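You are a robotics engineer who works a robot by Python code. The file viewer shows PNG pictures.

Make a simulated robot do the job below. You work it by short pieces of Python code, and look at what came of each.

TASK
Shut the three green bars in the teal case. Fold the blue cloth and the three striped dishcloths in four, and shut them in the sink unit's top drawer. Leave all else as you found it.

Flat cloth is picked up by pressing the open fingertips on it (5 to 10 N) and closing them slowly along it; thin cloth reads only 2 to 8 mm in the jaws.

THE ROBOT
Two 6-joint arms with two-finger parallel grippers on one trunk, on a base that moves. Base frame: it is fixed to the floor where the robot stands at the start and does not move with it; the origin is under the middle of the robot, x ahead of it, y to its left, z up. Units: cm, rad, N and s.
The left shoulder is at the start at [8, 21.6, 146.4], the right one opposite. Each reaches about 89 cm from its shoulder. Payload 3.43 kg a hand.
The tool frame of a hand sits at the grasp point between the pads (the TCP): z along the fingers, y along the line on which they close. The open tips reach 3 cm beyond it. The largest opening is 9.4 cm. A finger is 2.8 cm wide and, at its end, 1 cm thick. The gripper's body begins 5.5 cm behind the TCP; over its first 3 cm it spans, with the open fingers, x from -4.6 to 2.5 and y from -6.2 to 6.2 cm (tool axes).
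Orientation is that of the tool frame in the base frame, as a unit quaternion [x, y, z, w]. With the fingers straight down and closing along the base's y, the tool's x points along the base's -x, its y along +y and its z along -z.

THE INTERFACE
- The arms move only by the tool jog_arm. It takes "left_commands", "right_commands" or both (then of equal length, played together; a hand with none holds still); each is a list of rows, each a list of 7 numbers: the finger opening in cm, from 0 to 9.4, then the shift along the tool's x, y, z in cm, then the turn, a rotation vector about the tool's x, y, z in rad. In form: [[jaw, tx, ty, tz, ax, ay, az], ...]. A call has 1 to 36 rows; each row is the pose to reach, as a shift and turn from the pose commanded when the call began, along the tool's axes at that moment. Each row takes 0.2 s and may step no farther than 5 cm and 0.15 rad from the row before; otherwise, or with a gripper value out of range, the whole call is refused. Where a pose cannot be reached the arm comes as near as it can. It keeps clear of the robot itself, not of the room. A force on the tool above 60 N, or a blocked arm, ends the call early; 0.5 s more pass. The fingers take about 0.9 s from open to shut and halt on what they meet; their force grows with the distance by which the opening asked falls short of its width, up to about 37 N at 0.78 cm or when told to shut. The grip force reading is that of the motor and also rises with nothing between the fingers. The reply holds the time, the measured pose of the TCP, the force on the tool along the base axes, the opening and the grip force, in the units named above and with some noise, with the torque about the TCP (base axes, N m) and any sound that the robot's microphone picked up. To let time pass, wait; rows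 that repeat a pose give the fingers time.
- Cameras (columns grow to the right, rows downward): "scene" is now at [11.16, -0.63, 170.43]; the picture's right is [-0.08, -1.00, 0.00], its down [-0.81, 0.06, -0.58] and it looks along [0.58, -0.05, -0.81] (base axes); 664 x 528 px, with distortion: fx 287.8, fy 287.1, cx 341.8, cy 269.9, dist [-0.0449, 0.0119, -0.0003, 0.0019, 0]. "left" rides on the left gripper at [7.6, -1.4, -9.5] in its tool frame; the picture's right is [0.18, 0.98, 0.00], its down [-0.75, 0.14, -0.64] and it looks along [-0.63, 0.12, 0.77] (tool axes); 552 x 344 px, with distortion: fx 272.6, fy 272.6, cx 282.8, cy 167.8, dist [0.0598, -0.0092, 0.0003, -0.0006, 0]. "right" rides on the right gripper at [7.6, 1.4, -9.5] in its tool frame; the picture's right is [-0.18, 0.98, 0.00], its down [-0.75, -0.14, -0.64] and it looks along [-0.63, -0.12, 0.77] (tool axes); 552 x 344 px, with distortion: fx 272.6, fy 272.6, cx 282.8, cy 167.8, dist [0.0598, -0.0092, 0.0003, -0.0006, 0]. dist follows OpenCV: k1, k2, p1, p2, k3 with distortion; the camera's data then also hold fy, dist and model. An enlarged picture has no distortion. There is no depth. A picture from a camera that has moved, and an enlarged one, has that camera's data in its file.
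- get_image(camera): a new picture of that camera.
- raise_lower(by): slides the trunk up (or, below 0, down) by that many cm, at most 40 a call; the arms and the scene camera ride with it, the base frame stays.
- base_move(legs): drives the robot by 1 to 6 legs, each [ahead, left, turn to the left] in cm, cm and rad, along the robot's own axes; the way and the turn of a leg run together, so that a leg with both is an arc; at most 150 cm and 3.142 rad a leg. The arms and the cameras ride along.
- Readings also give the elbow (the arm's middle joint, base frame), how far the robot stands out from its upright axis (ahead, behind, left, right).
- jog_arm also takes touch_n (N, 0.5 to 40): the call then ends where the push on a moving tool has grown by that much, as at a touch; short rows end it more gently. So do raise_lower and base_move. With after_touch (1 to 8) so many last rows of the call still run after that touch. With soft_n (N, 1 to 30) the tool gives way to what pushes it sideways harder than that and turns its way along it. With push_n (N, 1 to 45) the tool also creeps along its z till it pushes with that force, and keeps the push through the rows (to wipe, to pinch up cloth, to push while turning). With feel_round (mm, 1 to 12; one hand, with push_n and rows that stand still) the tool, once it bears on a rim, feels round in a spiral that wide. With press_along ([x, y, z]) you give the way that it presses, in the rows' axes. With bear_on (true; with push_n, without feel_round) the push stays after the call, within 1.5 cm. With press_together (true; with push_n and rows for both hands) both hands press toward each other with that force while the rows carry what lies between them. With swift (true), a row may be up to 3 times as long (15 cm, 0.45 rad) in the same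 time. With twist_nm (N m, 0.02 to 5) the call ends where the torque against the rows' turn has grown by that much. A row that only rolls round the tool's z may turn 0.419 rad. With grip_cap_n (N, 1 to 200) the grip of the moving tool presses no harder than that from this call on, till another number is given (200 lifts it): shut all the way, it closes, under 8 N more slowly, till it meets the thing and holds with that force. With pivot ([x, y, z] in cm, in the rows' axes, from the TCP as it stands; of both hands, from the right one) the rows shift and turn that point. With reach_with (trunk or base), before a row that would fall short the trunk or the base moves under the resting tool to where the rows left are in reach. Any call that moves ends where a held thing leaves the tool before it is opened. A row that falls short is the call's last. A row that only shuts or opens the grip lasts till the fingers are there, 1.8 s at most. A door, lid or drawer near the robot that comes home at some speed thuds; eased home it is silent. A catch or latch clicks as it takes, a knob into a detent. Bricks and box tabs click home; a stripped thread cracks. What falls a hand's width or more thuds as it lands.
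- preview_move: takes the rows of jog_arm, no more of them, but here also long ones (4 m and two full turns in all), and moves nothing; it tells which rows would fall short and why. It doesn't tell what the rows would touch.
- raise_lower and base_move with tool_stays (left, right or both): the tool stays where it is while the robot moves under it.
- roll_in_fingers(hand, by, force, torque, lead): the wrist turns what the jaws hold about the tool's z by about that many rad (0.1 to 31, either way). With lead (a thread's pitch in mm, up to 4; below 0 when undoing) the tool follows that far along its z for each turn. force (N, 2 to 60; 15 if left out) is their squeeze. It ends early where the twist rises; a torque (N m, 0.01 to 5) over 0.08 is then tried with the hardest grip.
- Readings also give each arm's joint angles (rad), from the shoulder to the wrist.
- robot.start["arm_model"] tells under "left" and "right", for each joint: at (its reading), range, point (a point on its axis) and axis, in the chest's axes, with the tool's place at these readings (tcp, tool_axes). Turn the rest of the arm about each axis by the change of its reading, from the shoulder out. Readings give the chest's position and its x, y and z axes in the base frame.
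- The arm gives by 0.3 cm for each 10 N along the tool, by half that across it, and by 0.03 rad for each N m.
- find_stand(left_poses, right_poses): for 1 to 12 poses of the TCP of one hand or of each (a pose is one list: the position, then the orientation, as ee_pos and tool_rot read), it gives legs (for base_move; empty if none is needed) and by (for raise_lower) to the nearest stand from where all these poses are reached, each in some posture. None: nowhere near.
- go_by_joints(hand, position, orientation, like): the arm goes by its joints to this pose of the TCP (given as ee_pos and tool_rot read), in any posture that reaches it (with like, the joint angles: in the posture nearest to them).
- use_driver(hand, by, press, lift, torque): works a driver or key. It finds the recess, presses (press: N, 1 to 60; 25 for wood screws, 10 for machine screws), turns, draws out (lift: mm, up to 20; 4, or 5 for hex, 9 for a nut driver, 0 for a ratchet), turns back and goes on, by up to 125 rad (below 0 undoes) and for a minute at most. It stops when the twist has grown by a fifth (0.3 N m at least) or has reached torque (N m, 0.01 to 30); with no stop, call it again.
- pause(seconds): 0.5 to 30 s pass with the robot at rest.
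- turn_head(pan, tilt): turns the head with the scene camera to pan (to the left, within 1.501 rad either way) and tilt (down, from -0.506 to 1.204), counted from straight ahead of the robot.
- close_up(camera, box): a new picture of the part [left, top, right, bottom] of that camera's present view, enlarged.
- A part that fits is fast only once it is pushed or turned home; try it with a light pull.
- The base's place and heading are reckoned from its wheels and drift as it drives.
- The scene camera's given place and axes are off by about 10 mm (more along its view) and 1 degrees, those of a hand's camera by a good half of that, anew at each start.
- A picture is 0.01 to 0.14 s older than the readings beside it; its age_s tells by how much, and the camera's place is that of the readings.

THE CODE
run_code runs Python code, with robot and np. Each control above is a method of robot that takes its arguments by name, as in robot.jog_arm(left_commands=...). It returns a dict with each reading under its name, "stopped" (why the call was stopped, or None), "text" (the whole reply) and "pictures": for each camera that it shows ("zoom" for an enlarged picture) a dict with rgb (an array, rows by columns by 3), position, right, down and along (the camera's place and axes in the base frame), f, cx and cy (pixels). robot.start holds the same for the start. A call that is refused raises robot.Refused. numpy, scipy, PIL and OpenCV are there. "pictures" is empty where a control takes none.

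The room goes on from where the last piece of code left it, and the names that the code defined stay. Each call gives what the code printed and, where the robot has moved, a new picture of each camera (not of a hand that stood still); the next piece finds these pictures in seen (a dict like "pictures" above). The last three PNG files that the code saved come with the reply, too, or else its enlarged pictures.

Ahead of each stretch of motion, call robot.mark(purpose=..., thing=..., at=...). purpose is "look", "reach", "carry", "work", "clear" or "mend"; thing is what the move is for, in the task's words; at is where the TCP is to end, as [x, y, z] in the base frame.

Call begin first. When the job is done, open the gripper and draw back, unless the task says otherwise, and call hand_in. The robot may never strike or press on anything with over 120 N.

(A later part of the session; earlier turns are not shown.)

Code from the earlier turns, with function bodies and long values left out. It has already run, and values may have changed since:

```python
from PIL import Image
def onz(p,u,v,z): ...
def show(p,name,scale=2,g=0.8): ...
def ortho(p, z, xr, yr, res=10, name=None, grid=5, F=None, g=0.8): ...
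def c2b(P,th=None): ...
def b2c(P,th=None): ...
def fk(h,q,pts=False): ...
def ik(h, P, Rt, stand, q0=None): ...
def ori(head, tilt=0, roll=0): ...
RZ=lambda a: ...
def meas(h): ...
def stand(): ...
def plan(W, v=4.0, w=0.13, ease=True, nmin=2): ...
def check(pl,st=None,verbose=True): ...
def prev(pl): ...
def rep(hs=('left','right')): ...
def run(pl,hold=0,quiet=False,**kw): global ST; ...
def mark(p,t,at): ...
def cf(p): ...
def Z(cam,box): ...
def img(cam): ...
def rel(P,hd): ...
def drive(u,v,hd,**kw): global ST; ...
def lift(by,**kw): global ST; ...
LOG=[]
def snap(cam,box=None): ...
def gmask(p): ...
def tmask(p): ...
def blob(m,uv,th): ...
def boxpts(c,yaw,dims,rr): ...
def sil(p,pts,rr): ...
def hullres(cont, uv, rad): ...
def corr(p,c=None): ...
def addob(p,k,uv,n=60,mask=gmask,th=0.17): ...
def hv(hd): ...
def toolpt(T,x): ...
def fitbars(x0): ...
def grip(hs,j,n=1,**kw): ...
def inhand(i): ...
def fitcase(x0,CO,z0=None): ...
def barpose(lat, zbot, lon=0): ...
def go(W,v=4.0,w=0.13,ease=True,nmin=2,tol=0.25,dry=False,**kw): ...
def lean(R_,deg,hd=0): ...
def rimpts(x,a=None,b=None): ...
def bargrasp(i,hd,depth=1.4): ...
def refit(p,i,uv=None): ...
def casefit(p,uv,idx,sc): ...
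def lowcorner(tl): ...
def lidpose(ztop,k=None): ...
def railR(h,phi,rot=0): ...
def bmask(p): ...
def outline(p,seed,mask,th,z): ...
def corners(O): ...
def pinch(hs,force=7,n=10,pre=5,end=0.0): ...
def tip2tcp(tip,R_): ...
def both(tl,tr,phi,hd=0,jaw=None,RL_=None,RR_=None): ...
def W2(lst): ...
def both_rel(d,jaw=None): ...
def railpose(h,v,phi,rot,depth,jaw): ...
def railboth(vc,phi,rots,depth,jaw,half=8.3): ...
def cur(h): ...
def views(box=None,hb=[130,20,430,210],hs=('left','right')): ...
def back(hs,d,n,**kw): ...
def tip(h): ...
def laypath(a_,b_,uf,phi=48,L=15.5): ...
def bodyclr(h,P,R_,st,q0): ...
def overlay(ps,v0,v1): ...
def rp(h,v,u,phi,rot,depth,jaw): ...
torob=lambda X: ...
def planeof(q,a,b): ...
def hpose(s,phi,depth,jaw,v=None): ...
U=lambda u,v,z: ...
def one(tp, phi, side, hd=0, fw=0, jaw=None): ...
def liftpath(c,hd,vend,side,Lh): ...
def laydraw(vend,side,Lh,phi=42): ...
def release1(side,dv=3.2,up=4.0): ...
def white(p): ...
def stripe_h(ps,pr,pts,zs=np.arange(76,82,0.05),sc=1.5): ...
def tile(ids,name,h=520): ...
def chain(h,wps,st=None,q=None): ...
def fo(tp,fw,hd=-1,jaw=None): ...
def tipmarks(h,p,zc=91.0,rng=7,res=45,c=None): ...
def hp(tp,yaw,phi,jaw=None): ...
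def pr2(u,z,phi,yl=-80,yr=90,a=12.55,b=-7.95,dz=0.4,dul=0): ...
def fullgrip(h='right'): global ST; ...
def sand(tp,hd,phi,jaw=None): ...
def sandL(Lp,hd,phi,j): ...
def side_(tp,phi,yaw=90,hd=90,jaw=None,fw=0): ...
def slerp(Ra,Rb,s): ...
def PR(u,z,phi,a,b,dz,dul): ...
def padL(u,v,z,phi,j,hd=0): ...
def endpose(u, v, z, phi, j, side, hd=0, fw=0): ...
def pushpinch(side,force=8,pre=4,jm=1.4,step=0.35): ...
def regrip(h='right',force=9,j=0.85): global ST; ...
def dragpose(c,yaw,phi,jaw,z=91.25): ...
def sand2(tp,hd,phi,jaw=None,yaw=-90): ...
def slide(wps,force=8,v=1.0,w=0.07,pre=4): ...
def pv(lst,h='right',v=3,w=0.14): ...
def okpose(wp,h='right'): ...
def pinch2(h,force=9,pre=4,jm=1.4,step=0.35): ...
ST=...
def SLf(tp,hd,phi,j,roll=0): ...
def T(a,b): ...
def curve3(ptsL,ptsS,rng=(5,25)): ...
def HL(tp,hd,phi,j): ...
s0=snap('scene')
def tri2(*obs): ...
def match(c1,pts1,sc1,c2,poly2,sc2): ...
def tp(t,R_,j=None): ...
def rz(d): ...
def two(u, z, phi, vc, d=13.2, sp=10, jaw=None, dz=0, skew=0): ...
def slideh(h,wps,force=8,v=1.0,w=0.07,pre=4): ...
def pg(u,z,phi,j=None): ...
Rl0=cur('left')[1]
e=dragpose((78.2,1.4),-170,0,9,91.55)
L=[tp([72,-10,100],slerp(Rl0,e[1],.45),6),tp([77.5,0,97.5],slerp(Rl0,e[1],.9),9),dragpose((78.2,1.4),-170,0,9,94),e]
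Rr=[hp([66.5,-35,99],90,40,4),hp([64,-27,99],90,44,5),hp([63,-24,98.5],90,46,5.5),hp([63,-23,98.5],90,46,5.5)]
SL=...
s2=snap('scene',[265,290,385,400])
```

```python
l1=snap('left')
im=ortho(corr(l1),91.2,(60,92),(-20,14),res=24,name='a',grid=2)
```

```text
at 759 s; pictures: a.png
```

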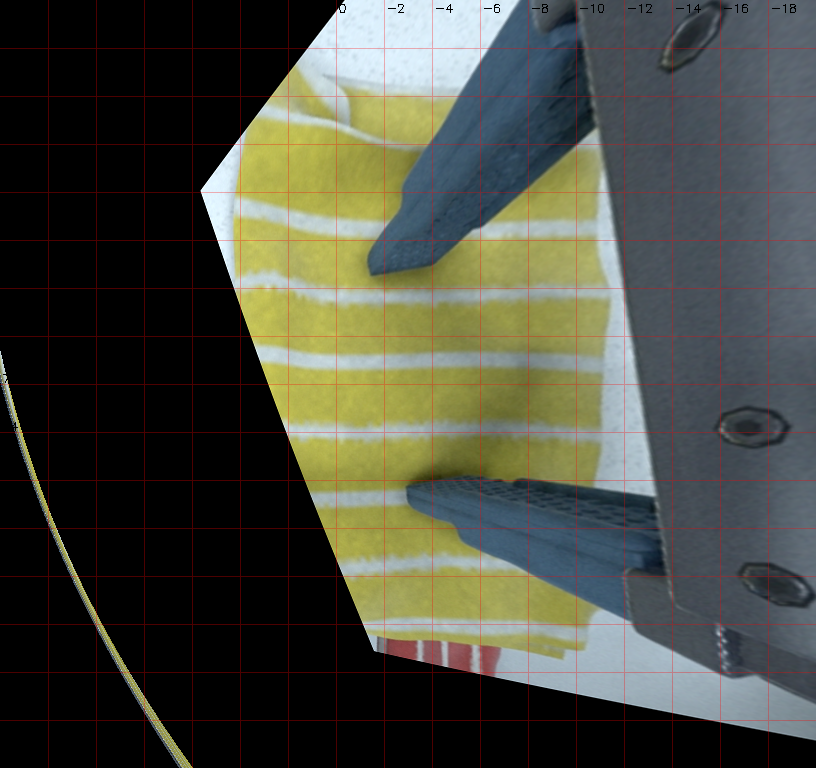

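```python
def two(u,z,phi,vc,d=12.2,sp=8,jaw=None,dz=0,skew=0,spl=None):
    out=[]
    for s_,yaw in ((1,-90),(-1,90)):
        R_=lean(lean(ori(yaw,0),(spl if (spl is not None and s_==1) else sp),-90*s_),phi,0)
        out.append((tip2tcp([u+s_*skew/2,vc+s_*d/2,z+s_*dz/2],R_),R_,jaw))
    return tuple(out)
st=stand()
def tchain(S):
    ql=np.array(ST['left_joint angles']); qr=np.array(ST['right_joint angles'])
    for a,b in S:
        ql,el,pl_=ik('left',a[0],a[1],st,ql); qr,er,pr_=ik('right',b[0],b[1],st,qr)
        print(np.round(b[0]+3*b[1][:,2],1),'L %.1f el %.2f wr %.2f'%(el,ql[3],ql[5]),np.round(pl_[3],0),'R %.1f el %.2f wr %.2f'%(er,qr[3],qr[5]),np.round(pr_[3],0))
tchain([two(61.3,92,65,-3.2),two(66.15,91.4,65,-3.2),two(67,97,55,-3.2),two(68,106,45,-3.2),two(68,115.5,40,-3.2),two(63,112.5,32,-8),two(58,107.5,27,-18),two(54,103,25,-27),two(52.3,100.5,25,-30),two(56,95.7,28,-30),two(64.3,86.2,35,-30),two(54.4,78.2,15,-30)])
Rl0=cur('left')[1]; pre=two(61.3,92.0,65,-3.2,jaw=6)
L=[dragpose((75.9,-3.5),-80,0,9,93),tp([73,-1.5,97.5],slerp(Rl0,pre[0][1],.3),8),tp([65,2,97.5],slerp(Rl0,pre[0][1],.75),6.5),tp([61.5,2.9,94.5],slerp(Rl0,pre[0][1],.95),6),pre[0]]
Rr0=cur('right')[1]
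Rr=[tp([68,-38,98.3],slerp(Rr0,pre[1][1],.05),3.3),tp([66,-29,98.5],slerp(Rr0,pre[1][1],.3),4.5),tp([63,-16,97],slerp(Rr0,pre[1][1],.65),5.5),tp([61.5,-10.5,94.5],slerp(Rr0,pre[1][1],.92),6),pre[1]]
pl=go({'left':L,'right':Rr},v=3.5,dry=True)
```

```text
[61.3 -9.3 92. ] L 0.0 el 1.68 wr -0.39 [ 16.  22. 116.] R 0.4 el 1.61 wr 0.79 [ 25. -37. 115.]
[66.2 -9.3 91.4] L 0.0 el 1.59 wr -0.28 [ 19.  18. 115.] R 0.9 el 1.51 wr 0.62 [ 25. -34. 115.]
[67.  -9.3 97. ] L 0.0 el 1.89 wr -0.60 [ 19.  18. 115.] R 6.0 el 1.66 wr 0.65 [ 24. -35. 115.]
[ 68.   -9.3 106. ] L 0.0 el 2.19 wr -1.15 [ 22.  16. 114.] R 12.1 el 1.88 wr 0.75 [ 24. -36. 115.]
[ 68.   -9.3 115.5] L 0.0 el 2.39 wr -1.63 [ 29.  14. 114.] R 16.7 el 2.12 wr 0.88 [ 23. -38. 116.]
[ 63.  -14.1 112.5] L 0.0 el 2.38 wr -1.73 [ 28.  14. 114.] R 16.2 el 2.33 wr 1.08 [ 22. -46. 119.]
[ 58.  -24.1 107.5] L 0.0 el 2.19 wr -1.72 [ 29.  13. 114.] R 13.7 el 2.53 wr 1.34 [ 27. -58. 129.]
[ 54.  -33.1 103. ] L 0.0 el 1.93 wr -1.65 [ 30.   9. 114.] R 10.9 el 2.37 wr 1.54 [ 41. -58. 132.]
[ 52.3 -36.1 100.5] L 0.0 el 1.81 wr -1.59 [ 30.   8. 115.] R 10.0 el 2.27 wr 1.48 [ 41. -58. 132.]
[ 56.  -36.1  95.7] L 0.0 el 1.63 wr -1.38 [ 31.   8. 115.] R 9.8 el 2.02 wr 1.26 [ 41. -58. 132.]
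[ 64.3 -36.1  86.2] L 0.0 el 1.10 wr -0.92 [ 34.   4. 116.] R 12.9 el 1.59 wr 1.07 [ 41. -57. 130.]
[ 54.4 -36.1  78.2] L 0.0 el 0.90 wr -0.92 [ 34.   3. 116.] R 9.9 el 1.49 wr 0.74 [ 40. -55. 128.]
left n 14 err 0.00 row 0 wrist min -1.63 max -0.39 elbow 1.03..1.97 q end [-0.636 -0.468  0.     1.682 -1.301 -0.395 -0.041]
right n 14 err 0.00 row 3 wrist min -1.14 max -0.69 elbow 1.63..2.10 q end [-0.937 -0.38   0.     1.629 -1.275 -0.79   0.098]
left rows 14 ik err 0.00 max dq 0.34 q end [-0.636 -0.468  0.     1.682 -1.301 -0.395 -0.041] elbow [ 16.312  21.636 116.398] arm low over counter 115.4 cam low 96.8
right rows 14 ik err 0.00 max dq 0.27 q end [-0.937 -0.38   0.     1.629 -1.275 -0.79   0.098] elbow [ 24.535 -36.919 115.375] arm low over counter None cam low 96.8
every row is in reach
at 759 s; pictures: scene
```

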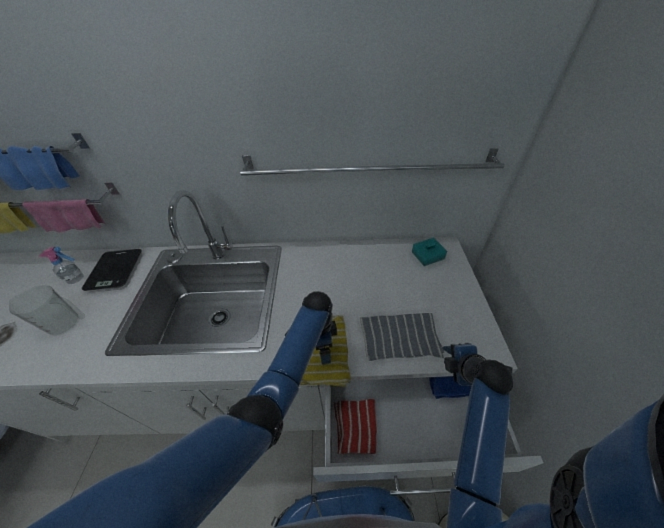

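```python
mark('work','yellow striped dishcloth',dragpose((75.9,-3.5),-80,0,9,91.3)[0])
slideh('left',[dragpose((75.9,-3.5),-80,0,9,tip('left')[2])],force=8,v=0.5,pre=1)
mark('reach','yellow striped dishcloth',pre[0][0])
go({'left':L,'right':Rr},v=3.5,w=0.12)
s2=snap('scene',[275,300,385,410]); show(s2,'b',1.4)
l1=snap('left'); show(l1,'a',1.8)
r1=snap('right'); show(r1,'c',1.8)
```

```text
3
left P [75.908 -3.559 94.22 ] z [ 0.001  0.001 -1.   ] F [ 2.313 -0.756  8.4  ] open 8.97 grip 0.0 q [-0.419  0.489  0.     1.026 -0.002 -1.515 -1.038]
stand [ 20.647  -7.501   0.062 150.39 ] stopped: None t 760.2 []
left P [58.442  3.306 92.89 ] z [ 0.896 -0.141 -0.421] F [ 2.482 -2.3    0.5  ] open 5.98 grip 0.0 q [-0.642 -0.469  0.     1.672 -1.321 -0.396 -0.016]
right P [58.543 -9.727 93.26 ] z [ 0.898  0.142 -0.416] F [-3.817  4.829  1.9  ] open 6.0 grip 0.0 q [-0.941 -0.384  0.     1.632 -1.279 -0.791  0.099]
stand [ 20.71   -7.481   0.062 150.39 ] stopped: None t 763.6 []
at 764 s; pictures: scene, right, left, b.png, a.png, c.png
```

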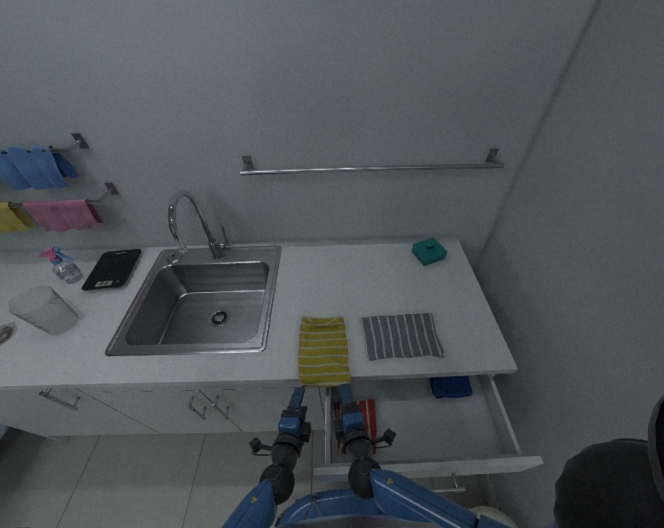

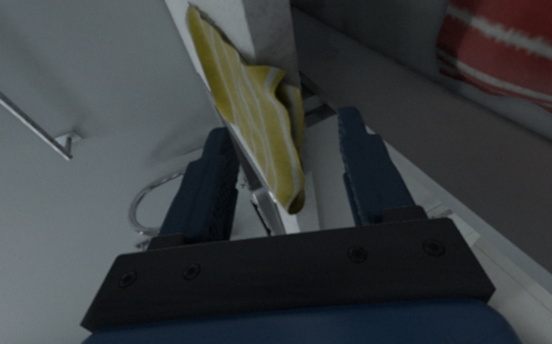

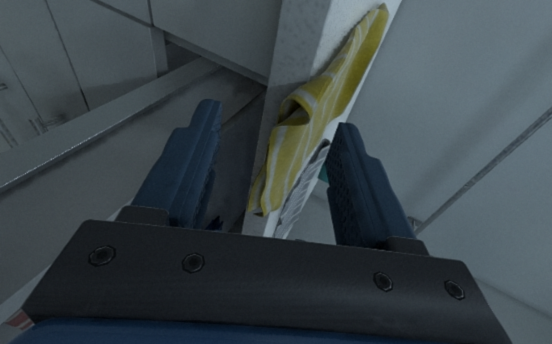

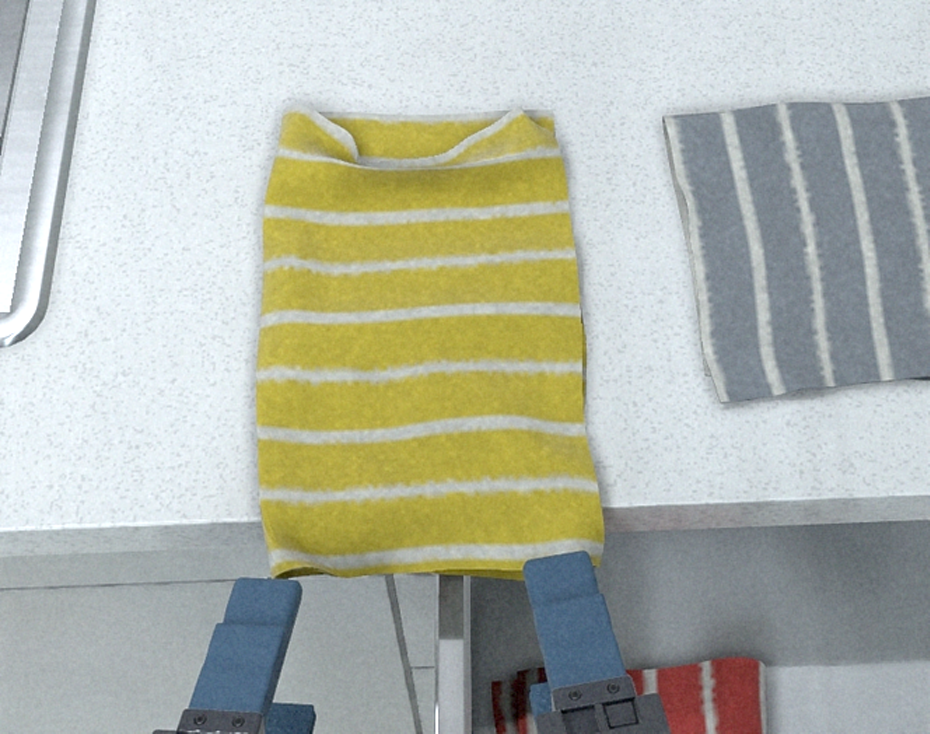

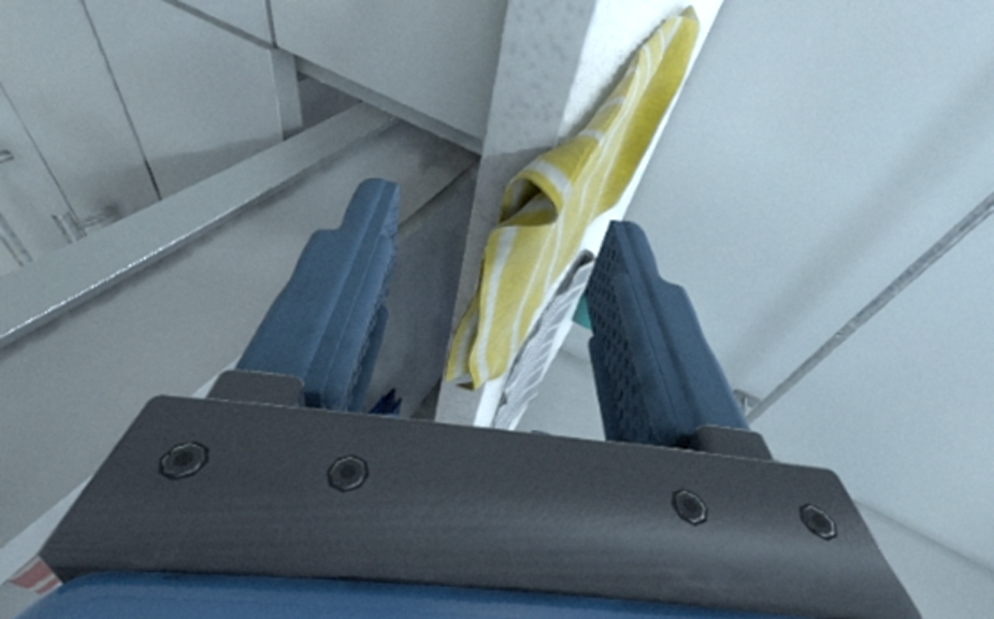

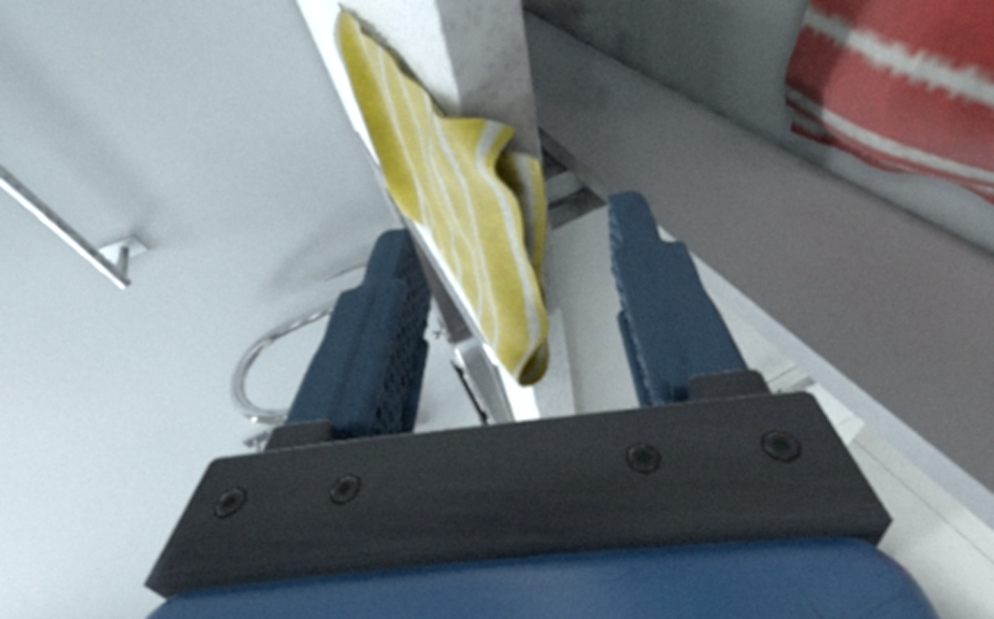

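```python
cl=corr(l1); cr=corr(r1); cs=corr(s2)
print('bottom right',tri2((cr,541/1.8,160/1.8),(cl,447/1.8,378/1.8)))
print('top right',tri2((cr,514/1.8,127/1.8),(cl,476/1.8,389/1.8)))
print('crease',tri2((cs,272/1.4,577/1.4),(cl,522/1.8,176/1.8)),tri2((cr,530/1.8,384/1.8),(cl,525/1.8,176/1.8)))
match(cl,[(502,220),(505,190),(555,205),(490,235)],1.8,cr,[(541,160),(546,220),(540,275),(548,330),(546,370),(530,384)],1.8)
for c,pts in ((cl,[(557,140),(590,10)]),(cr,[(460,110),(437,10)])):
    for x,y in pts: print('edge',onz(c,x/1.8,y/1.8,90.82))
for x,y in [(259,520),(603,505),(258,400),(585,400)]: print(onz(cs,x/1.4,y/1.4,91.2))
```

```text
bottom right (array([ 64.064, -10.152,  89.468]), 0.1046337201471095)
top right (array([ 64.862, -11.333,  90.461]), 0.5873028364132549)
crease (array([64.319,  3.255, 90.908]), 0.10109722331603549) (array([64.375,  3.219, 91.329]), 0.3705852471532502)
(502, 220) [([64.1, 1.2, 90.6], [547.0, 359.0], 0.0)]
(505, 190) [([65.0, 1.8, 90.1], [547.0, 350.0], 0.01)]
(555, 205) [([64.2, 2.7, 92.0], [530.0, 384.0], 0.25)]
(490, 235) [([64.5, -0.0, 90.1], [548.0, 335.0], 0.01)]
edge [67.768  2.958 90.82 ]
edge [67.191  7.569 90.82 ]
edge [ 67.428 -11.26   90.82 ]
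edge [ 67.131 -14.671  90.82 ]
[66.866  3.996 91.2  ]
[ 66.673 -11.582  91.2  ]
[72.611  4.322 91.2  ]
[ 71.732 -11.113  91.2  ]
at 764 s; pictures: none, as the robot has not moved
```

```python
S=[two(63,91.3,65,-3.45,d=11.9,jaw=6.6),two(66.25,91.3,65,-3.45,d=11.9,jaw=6.6)]
mark('reach','yellow striped dishcloth',S[-1][1][0])
go(W2(S),v=1.8)
pl={h:dict(rows=np.array([[j,0,0,0,0,0,0] for j in (5,3.6,2.4,1.4,0)],float),P=[cur(h)[0]],R=[cur(h)[1]]) for h in ('left','right')}
run(pl)
s2=snap('scene',[275,300,385,410]); show(s2,'b',1.4)
l1=snap('left',[170,0,420,220]); show(l1,'a',1.6)
r1=snap('right',[150,0,400,220]); show(r1,'c',1.6)
```

```text
left P [63.575  3.001 92.68 ] z [ 0.897 -0.14  -0.42 ] F [ 0.694 -1.421  1.5  ] open 6.58 grip 0.1 q [-0.513 -0.351  0.     1.592 -1.152 -0.293 -0.241]
right P [63.458 -9.868 92.61 ] z [ 0.897  0.143 -0.419] F [-4.791  5.078  3.3  ] open 6.6 grip 0.0 q [-0.744 -0.302  0.     1.552 -1.271 -0.611  0.01 ]
stand [ 20.682  -7.466   0.062 150.39 ] stopped: None t 764.9 []
left P [63.669  2.956 92.83 ] z [ 0.9   -0.133 -0.415] F [ 1.522 -0.636  4.7  ] open 0.32 grip 36.9 q [-0.52  -0.349  0.     1.592 -1.178 -0.305 -0.209]
right P [63.547 -9.811 92.77 ] z [ 0.901  0.144 -0.409] F [-4.221  5.498  5.7  ] open 0.28 grip 36.1 q [-0.745 -0.298  0.     1.55  -1.288 -0.611  0.023]
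stand [ 20.64   -7.48    0.062 150.4  ] stopped: None t 767.2 []
at 767 s; pictures: scene, right, left, b.png, a.png, c.png
```

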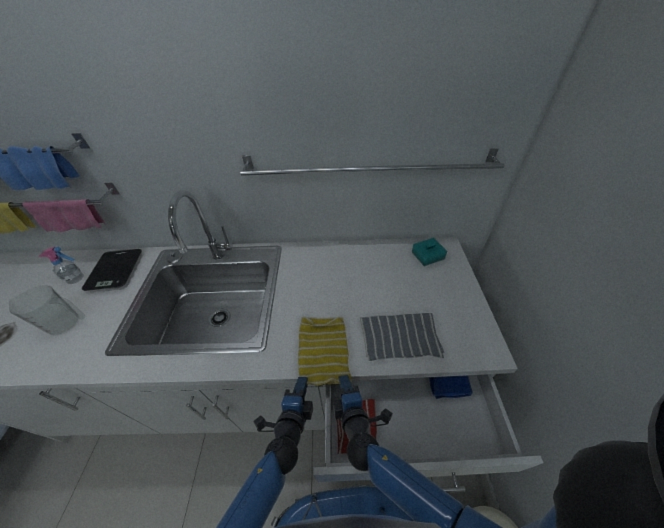

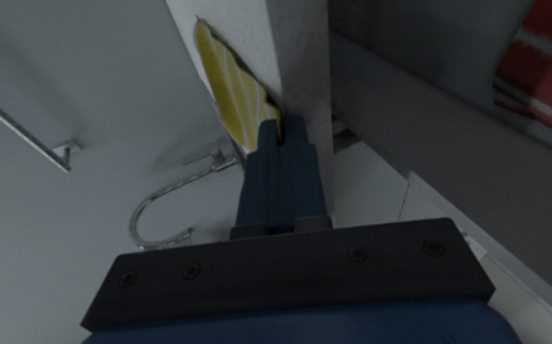

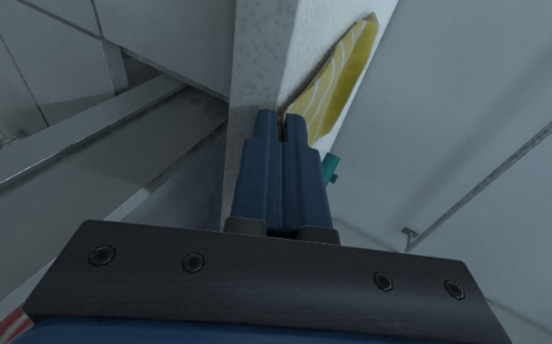

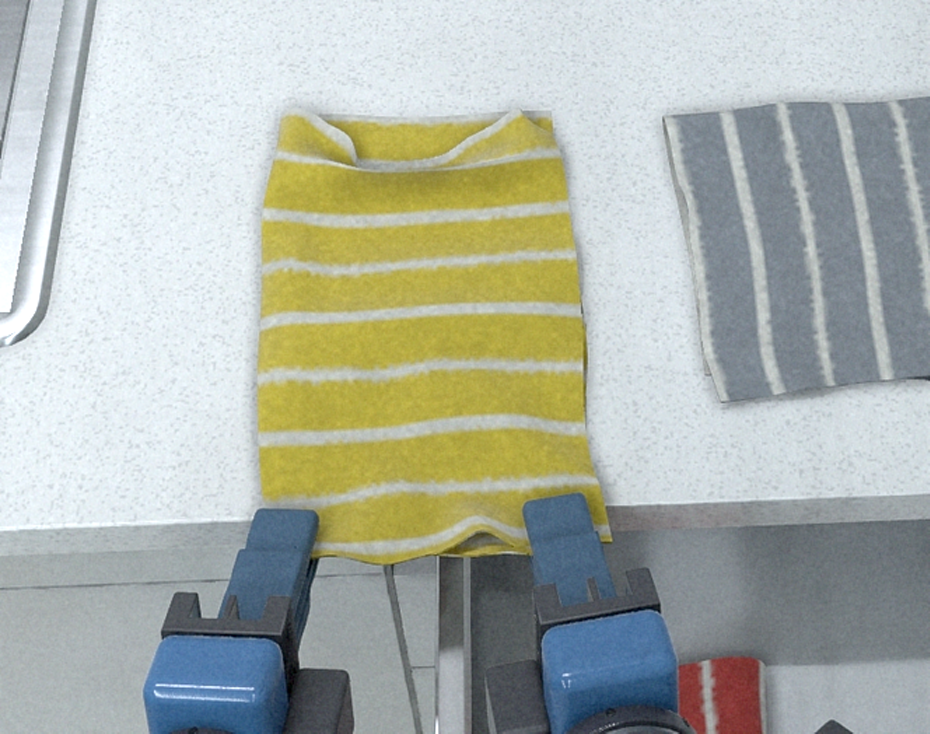

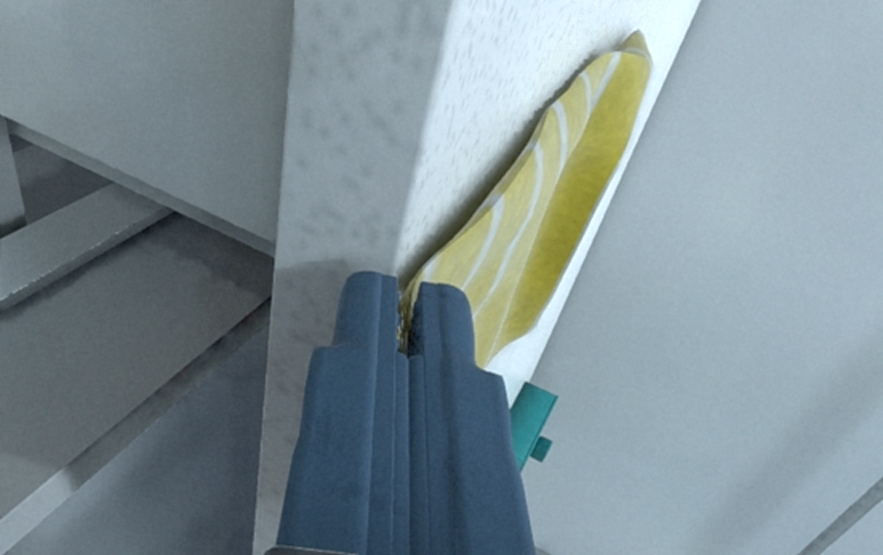

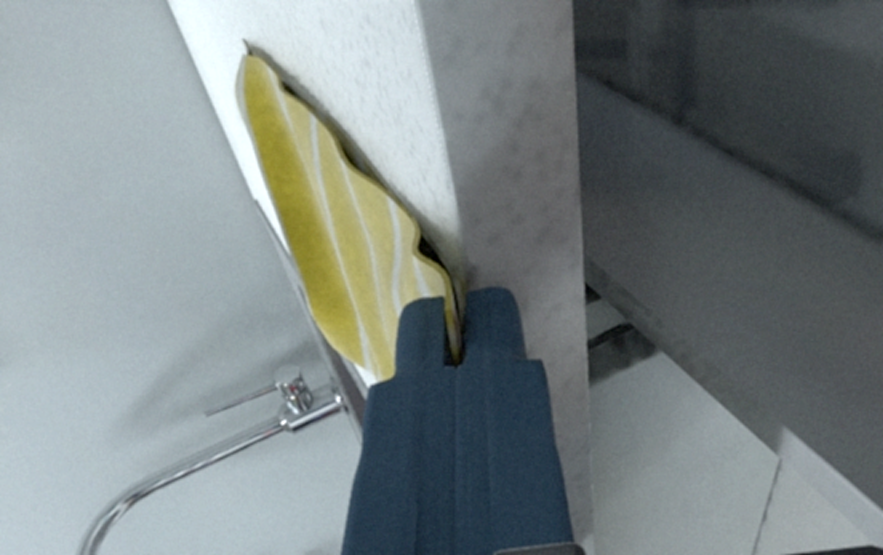

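```python
S=[two(66.8,94,60,-3.45,d=12.0),two(68,100,50,-3.45,d=12.1),two(69,108,43,-3.6,d=12.1),two(69,116,38,-4.2,d=12.1)]
pl=go(W2(S),v=2.6,dry=True)
mark('carry','yellow striped dishcloth',S[-1][1][0])
go(W2(S),v=2.6)
s2=snap('scene',[255,280,395,410]); show(s2,'b',1.4)
l1=snap('left'); show(l1,'a',1.8)
r1=snap('right'); show(r1,'c',1.8)
```

```text
left n 12 err 0.00 row 11 wrist min -1.69 max -0.32 elbow 1.63..2.36 q end [-0.393  0.011  0.     2.355 -0.067 -1.694 -1.32 ]
right n 12 err 0.00 row 9 wrist min -1.71 max -0.61 elbow 1.59..2.36 q end [-0.483  0.011  0.     2.357 -0.2   -1.715 -1.17 ]
left rows 12 ik err 0.00 max dq 0.39 q end [-0.393  0.011  0.     2.355 -0.067 -1.694 -1.32 ] elbow [ 31.163  13.195 114.223] arm low over counter None cam low 97.1
right rows 12 ik err 0.00 max dq 0.26 q end [-0.483  0.011  0.     2.357 -0.2   -1.715 -1.17 ] elbow [ 33.439 -26.389 114.217] arm low over counter None cam low 97.0
every row is in reach
left P [ 67.239   2.15  118.15 ] z [ 0.608 -0.139 -0.782] F [0.722 0.092 1.7  ] open 0.3 grip 36.5 q [-0.398  0.01   0.     2.353 -0.072 -1.691 -1.325]
right P [ 67.315 -10.779 118.11 ] z [ 0.605  0.14  -0.784] F [-3.351  3.241 -0.4  ] open 0.28 grip 37.2 q [-0.476  0.009  0.     2.353 -0.194 -1.714 -1.169]
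stand [ 20.712  -7.471   0.062 150.39 ] stopped: None t 769.9 []
at 771 s; pictures: scene, right, left, b.png, a.png, c.png
```

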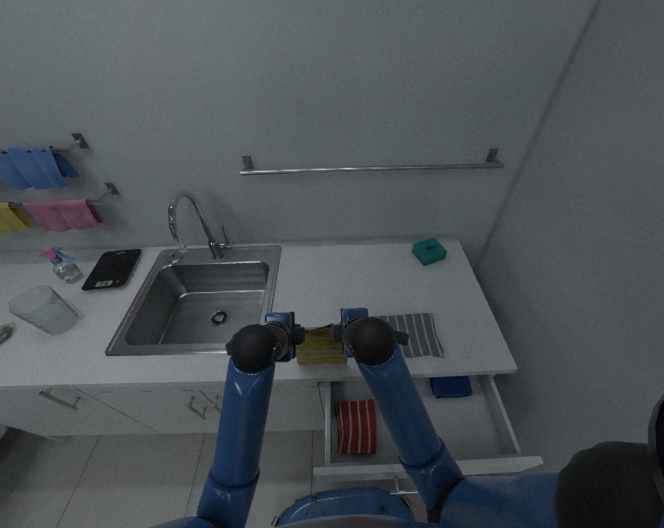

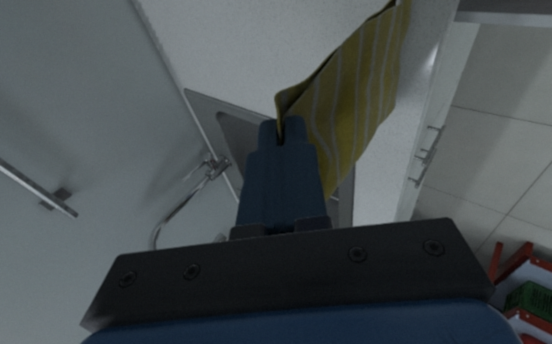

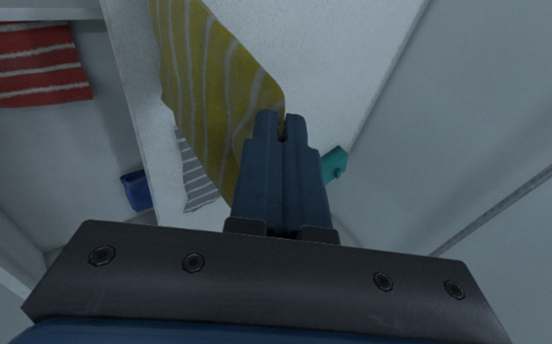

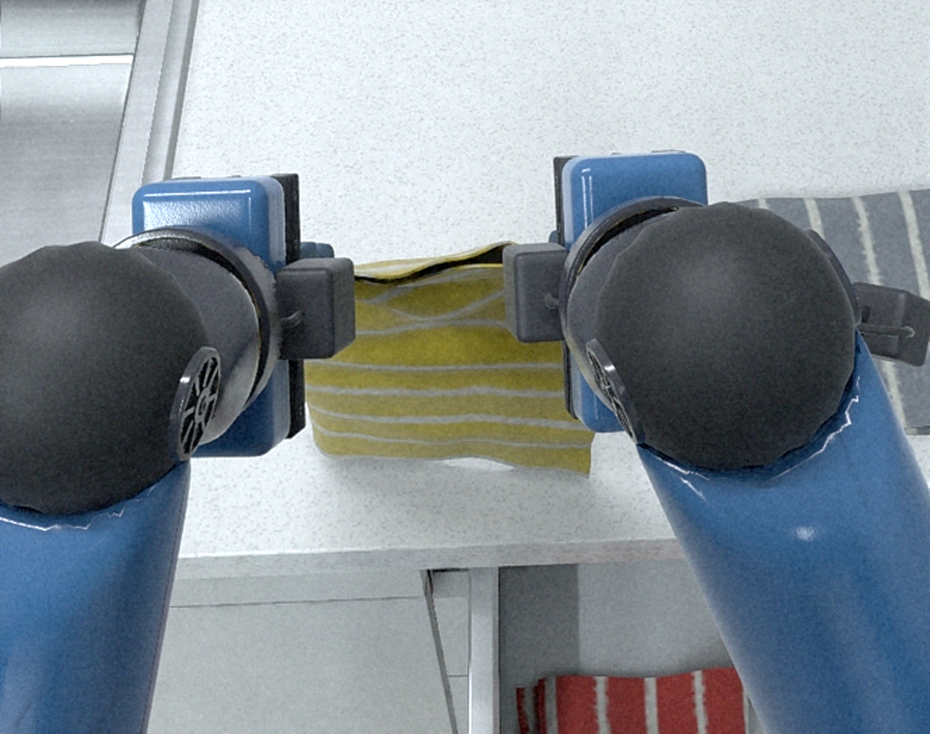

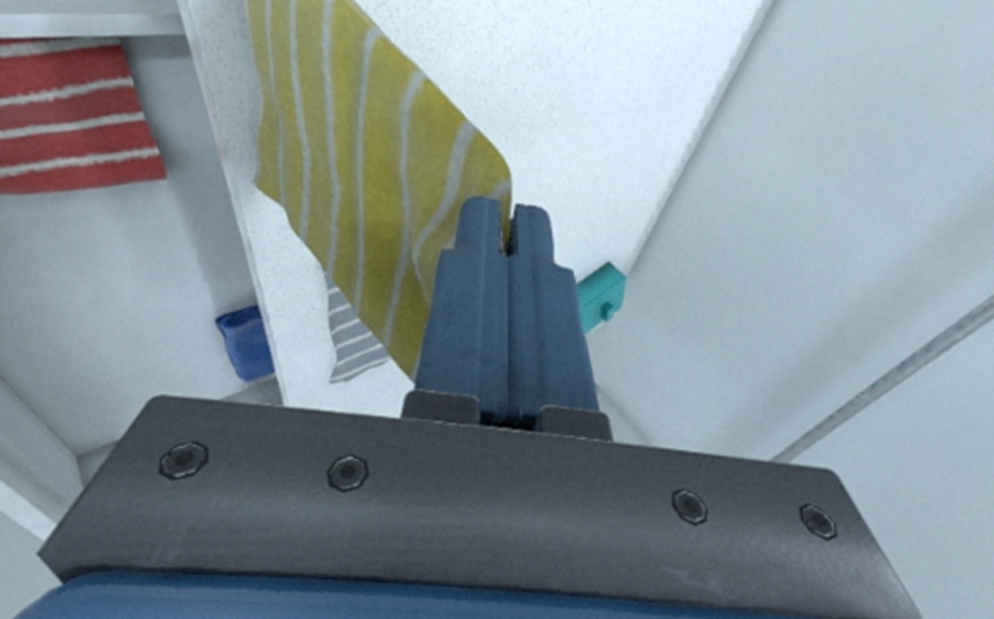

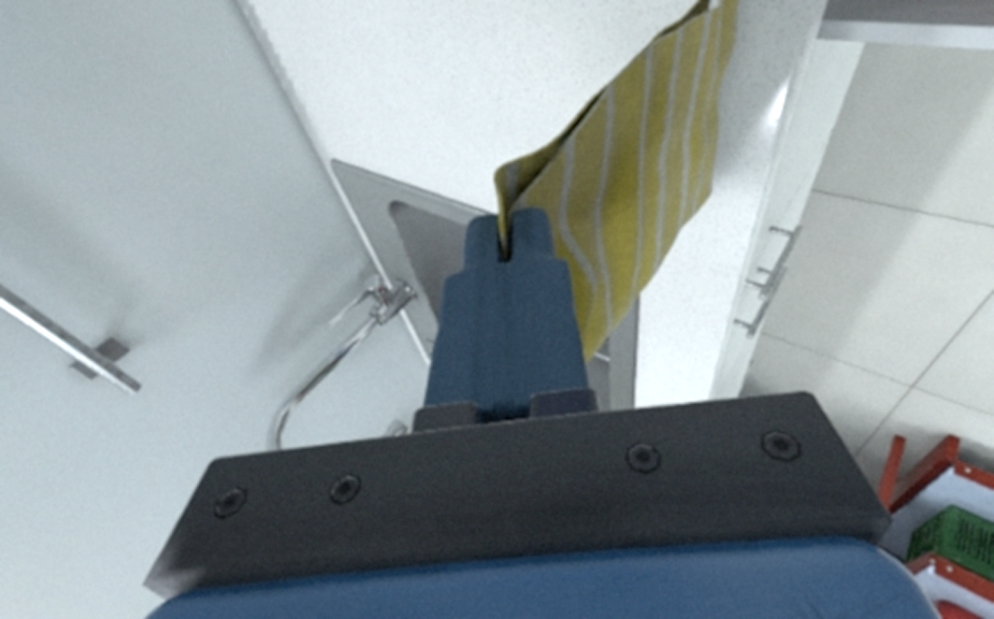

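```python
D=12.1
S=[two(63.5,114,32,-9,d=D),two(58,109,27,-19,d=D),two(54,104,25,-27.5,d=D),two(52.2,101.0,24,-30.2,d=D)]
pl=go(W2(S),v=2.6,dry=True)
print(np.round(tri2((corr(s2),587/1.4,474/1.4),(corr(l1),254/1.8,182/1.8))[0],1))
```

```text
left n 16 err 0.00 row 2 wrist min -1.80 max -1.61 elbow 1.82..2.38 q end [-1.223  0.107  0.     1.816 -0.319 -1.613 -0.504]
right n 16 err 0.00 row 2 wrist min -1.78 max -1.61 elbow 2.37..2.56 q end [ 0.775 -0.517  0.     2.367  0.378 -1.615 -2.252]
left rows 16 ik err 0.00 max dq 0.07 q end [-1.223  0.107  0.     1.816 -0.319 -1.613 -0.504] elbow [ 30.342   7.632 114.768] arm low over counter None cam low 111.3
right rows 16 ik err 0.00 max dq 0.13 q end [ 0.775 -0.517  0.     2.367  0.378 -1.615 -2.252] elbow [ 18.889 -18.888 117.067] arm low over counter None cam low 111.3
left hand would fall short: row 11, 12, 13, 14, 15, 16 (row 11: the arm would meet the robot's body; short by 2.1 cm and 0.0 rad; no clear posture reaches the last pose from here; it does with the base 0.0 cm ahead and -20.0 to the left; it does with the tool turned by [-0.471, -0.07, -0.209] rad about the base axes; with reach_with the robot looks for a place from which the rows are in reach)
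right hand would fall short: row 12, 13, 14, 15, 16 (row 12: the arm would meet the robot's body; short by 2.2 cm and 0.0 rad; no clear posture reaches the last pose from here; it does with the base -7.1 cm ahead and 7.1 to the left; it does with the tool turned by [-0.471, -0.07, -0.209] rad about the base axes; with reach_with the robot looks for a place from which the rows are in reach)
[ 68.1 -10.2  94.5]
at 772 s; pictures: scene
```

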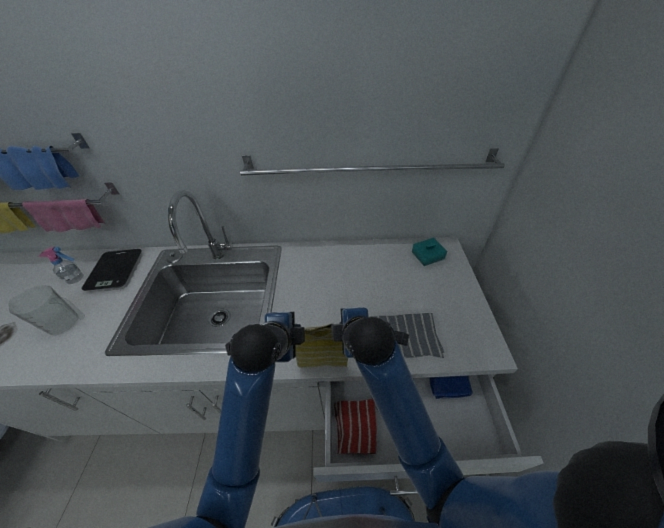

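```python
def remap(wp,ns):
    s=stand(); A=RZ(s[2]-ns[2]); o=np.array([ns[0],ns[1],ns[3] if len(ns)>3 else s[3]])
    return (A@(wp[0]-o)+[s[0],s[1],s[3]],A@wp[1],wp[2])
def pv2(S,ns,v=3.5):
    W=W2([(remap(a,ns),remap(b,ns)) for a,b in S]); pl=plan(W,v,0.14,False,2)
    t=robot.preview_move(**{h+'_commands':d['rows'].tolist() for h,d in pl.items()})['text']
    return len(pl['left']['rows']),[l[:130] for l in t.split('\n')]
def fold_path(vc,D=12.1,u0=52.3):
    return [two(u0,101.0,22,vc,d=D),two(u0+3.7,95.7,27,vc,d=D),two(u0+12,86.2,33,vc,d=D),two(u0+6,82,22,vc,d=D),two(u0+2,78.2,15,vc,d=D)]
s=stand()
for ns in [(s[0],s[1],-0.1),(s[0],s[1],-0.2),(s[0],s[1],-0.3),(s[0],s[1],-0.4),(s[0]-3,s[1]-1.5,-0.2),(s[0]-4,s[1]-2,-0.1)]:
    print(np.round(ns,2),pv2([two(60,110,28,-25,d=D)]+fold_path(-30.2),ns))
print(ST['text'])
```

```text
[20.71 -7.47 -0.1 ] (18, ["left hand would fall short: row 7, 8, 9, 10, 11, 12, 18 (row 7: the arm would meet the robot's body; short by 2.7 cm and 0.017 rad", "right hand would fall short: row 9, 10 (row 9: the arm would meet the robot's body; short by 2.2 cm and 0.0 rad; another posture o"])
[20.71 -7.47 -0.2 ] (17, ["left hand would fall short: row 8 (row 8: the arm would meet the robot's body; short by 1.1 cm and 0.0 rad; another posture of the"])
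[20.71 -7.47 -0.3 ] (20, ['every row is in reach'])
[20.71 -7.47 -0.4 ] (22, ['every row is in reach'])
[17.71 -8.97 -0.2 ] (16, ['every row is in reach'])
[16.71 -9.47 -0.1 ] (17, ['every row is in reach'])
time_s: 769.9
left_ee_pos: [66.15, 12.24, 118.15]
left_tool_rot: [0.636, 0.698, 0.204, 0.26]
left_contact_force: [0.7, 0.2, 1.7]
left_ft_torque: [0.12, 0.33, -0.01]
left_opening: 0.3
left_finger_force: 36.5
left_joint angles: [-0.398, 0.01, 0.0, 2.353, -0.072, -1.691, -1.325]
left_elbow: [28.8, 17.7, 114.2]
right_ee_pos: [68.17, -0.53, 118.11]
right_tool_rot: [0.73, -0.6, 0.159, -0.288]
right_contact_force: [-3.8, 2.7, -0.4]
right_ft_torque: [-0.12, -0.35, -0.34]
right_opening: 0.28
right_finger_force: 37.2
right_joint angles: [-0.476, 0.009, 0.0, 2.353, -0.194, -1.714, -1.169]
right_elbow: [37.1, -21.1, 114.2]
left joints allow a turn about the tool's z of: [1.571, -4.189]
right joints allow a turn about the tool's z of: [4.189, -1.745]
trunk travel left (down, up): [-83.5, 0.5]
robot x, y, heading: [21.65, -4.07, 0.215]
stands out: [50.0, 38.0, 36.0, 35.0]
chest position: [21.6, -4.27, 150.39]
chest axes: [[0.9775, 0.2111, -0.0001], [-0.2111, 0.9775, 0.0001], [0.0001, 0.0, 1.0]]
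head pan, tilt: [-0.12, 0.82]
stops so far: 1, the hardest at 60 N
at 772 s; pictures: scene
```

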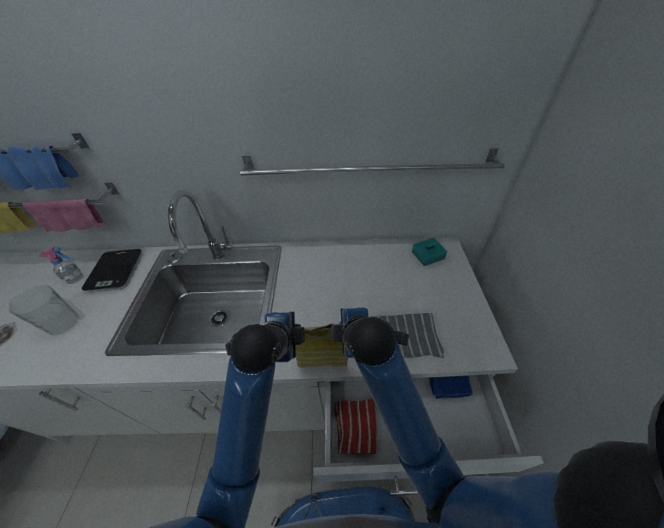

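```python
s4=snap('scene',[230,420,600,528]); show(s4,'a',1.6)
print(s0['position'],s0['stand'])
ims=[ortho(corr(s0),z,(0,70),(-80,40),res=8,grid=10) for z in (25,)]
Image.fromarray(np.vstack(ims)).save('b.png')
print([ (i,np.round(p['stand'],2).tolist(),np.round(p['along'],2).tolist()) for i,p in enumerate(LOG) if p['cam']=='scene' and p['rgb'].shape[0]==528 and p['f']<300][:20])
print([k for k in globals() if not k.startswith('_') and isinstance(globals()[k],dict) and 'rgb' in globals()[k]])
```

```text
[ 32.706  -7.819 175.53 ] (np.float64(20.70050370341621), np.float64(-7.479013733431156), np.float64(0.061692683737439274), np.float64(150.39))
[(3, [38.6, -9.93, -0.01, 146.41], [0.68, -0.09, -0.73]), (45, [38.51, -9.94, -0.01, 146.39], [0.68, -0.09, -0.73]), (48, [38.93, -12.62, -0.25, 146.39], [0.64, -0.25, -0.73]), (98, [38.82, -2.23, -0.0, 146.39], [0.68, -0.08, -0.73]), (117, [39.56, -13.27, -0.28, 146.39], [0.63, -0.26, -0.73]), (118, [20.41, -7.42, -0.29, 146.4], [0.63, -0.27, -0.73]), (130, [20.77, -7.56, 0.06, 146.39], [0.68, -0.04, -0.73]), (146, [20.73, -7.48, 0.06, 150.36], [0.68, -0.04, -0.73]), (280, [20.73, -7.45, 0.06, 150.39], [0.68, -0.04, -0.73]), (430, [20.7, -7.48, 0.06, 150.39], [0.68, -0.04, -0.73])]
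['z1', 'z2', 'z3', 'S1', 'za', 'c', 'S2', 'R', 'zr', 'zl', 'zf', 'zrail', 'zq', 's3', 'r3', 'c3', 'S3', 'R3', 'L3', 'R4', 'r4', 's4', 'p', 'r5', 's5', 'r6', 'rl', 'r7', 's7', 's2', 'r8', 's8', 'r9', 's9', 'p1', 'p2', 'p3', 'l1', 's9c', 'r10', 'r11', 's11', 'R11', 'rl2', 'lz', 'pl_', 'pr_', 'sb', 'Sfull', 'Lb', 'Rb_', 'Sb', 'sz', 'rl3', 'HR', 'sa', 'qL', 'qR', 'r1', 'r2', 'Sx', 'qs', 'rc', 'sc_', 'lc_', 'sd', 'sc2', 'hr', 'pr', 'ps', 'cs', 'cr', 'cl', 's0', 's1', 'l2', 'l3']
at 772 s; pictures: a.png, b.png
```

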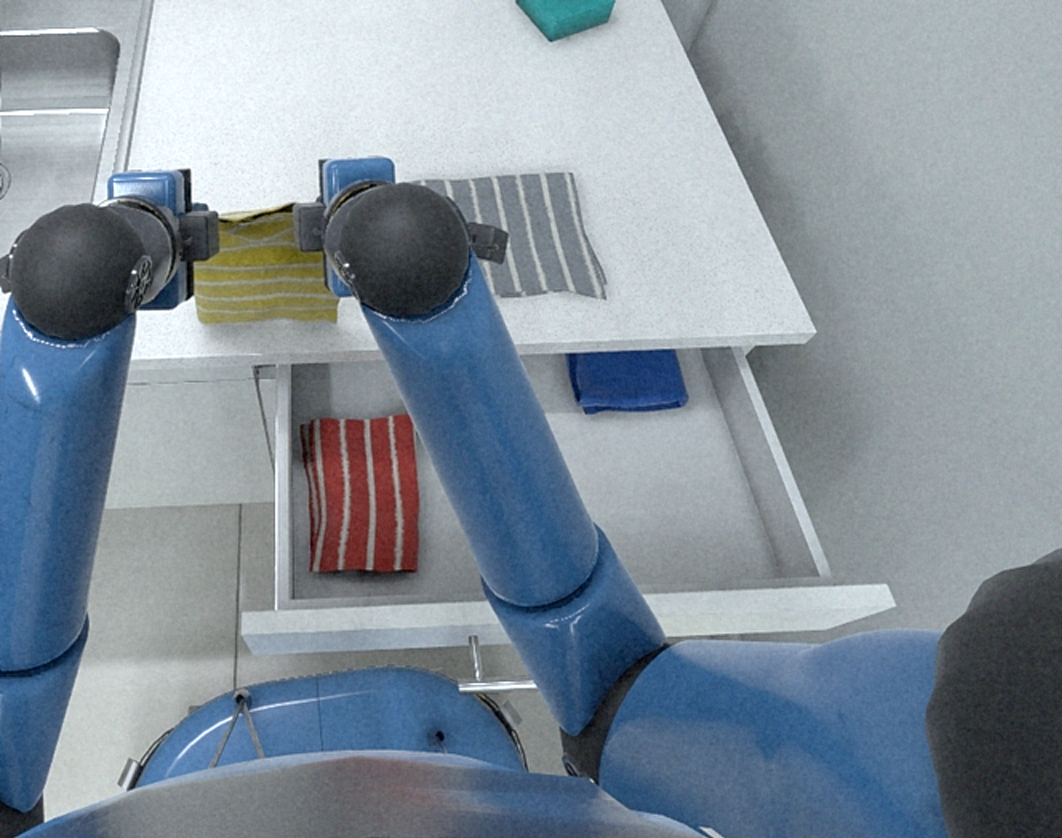

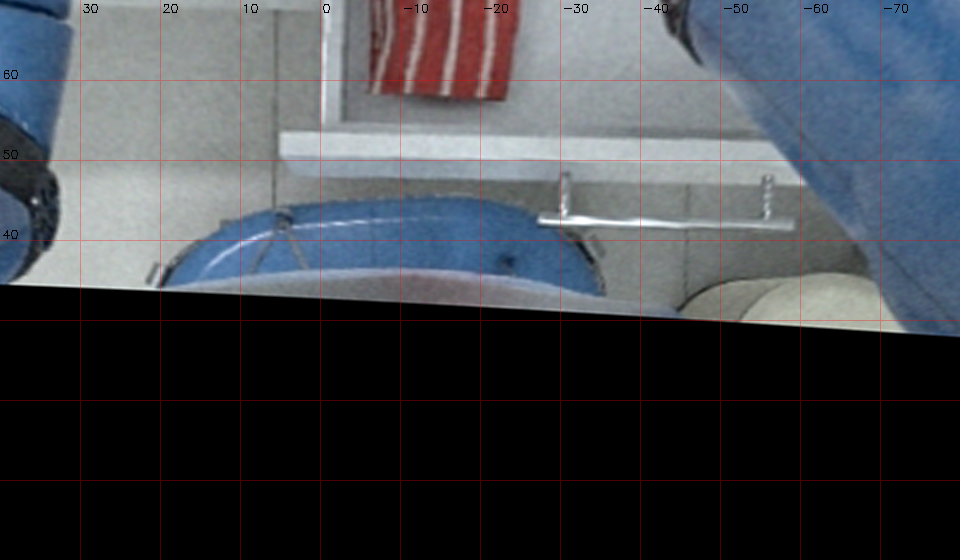

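```python
s=stand()
mark('carry','yellow striped dishcloth',[65,-27,118])
drive(s[0],s[1],-0.305)
print(tip('left'),tip('right'))
Rl0=cur('left')[1]; Rr0=cur('right')[1]; e=two(52.2,101.0,22,-30.2,d=D)
def mid(c,s_):
    # keep the pair rigid while it turns back square to the drawer
    ang=-21*(1-s_); a,b=two(0,0,38+(22-38)*s_,0,d=D)
    return tuple((rz(ang)@x[0]+c,rz(ang)@x[1],None) for x in (a,b))
S=[mid(np.array([62,-24,113.6]),.35),mid(np.array([56.5,-28,108]),.72),e]
pl=go(W2(S),v=2.6,dry=True)
print(np.round([np.linalg.norm(a+3*ra[:,2]-b-3*rb[:,2]) for a,ra,b,rb in zip(pl['left']['P'],pl['left']['R'],pl['right']['P'],pl['right']['R'])],1))
```

```text
left P [ 67.512 -15.401 118.08 ] z [ 0.511 -0.346 -0.787] F [ 0.542 -1.094  2.1  ] open 0.3 grip 37.3 q [-0.394  0.012  0.     2.349 -0.068 -1.698 -1.323]
right P [ 62.952 -27.482 118.16 ] z [ 0.615 -0.087 -0.784] F [-3.688  5.012  1.5  ] open 0.28 grip 37.4 q [-0.476  0.012  0.     2.353 -0.192 -1.716 -1.169]
stand [ 20.661  -7.605  -0.309 150.39 ] stopped: None t 773.5 []
[ 69.044 -16.44  115.72 ] [ 64.797 -27.743 115.809]
left n 11 err 0.00 row 1 wrist min -1.80 max -1.70 elbow 2.01..2.36 q end [-0.993 -0.053  0.     2.011 -0.329 -1.702 -0.382]
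right n 11 err 0.00 row 0 wrist min -1.75 max -1.63 elbow 2.24..2.43 q end [ 0.081 -0.308  0.     2.242  0.274 -1.626 -1.93 ]
left rows 11 ik err 0.00 max dq 0.12 q end [-0.993 -0.053  0.     2.011 -0.329 -1.702 -0.382] elbow [ 35.277   8.821 114.021] arm low over counter None cam low 111.5
right rows 11 ik err 0.00 max dq 0.09 q end [ 0.081 -0.308  0.     2.242  0.274 -1.626 -1.93 ] elbow [ 14.825 -27.746 114.742] arm low over counter None cam low 111.5
every row is in reach
[12.1 12.1 12.1 12.1 12.1 12.1 12.1 12.1 12.1 12.1 12.1]
at 774 s; pictures: scene, right, left
```

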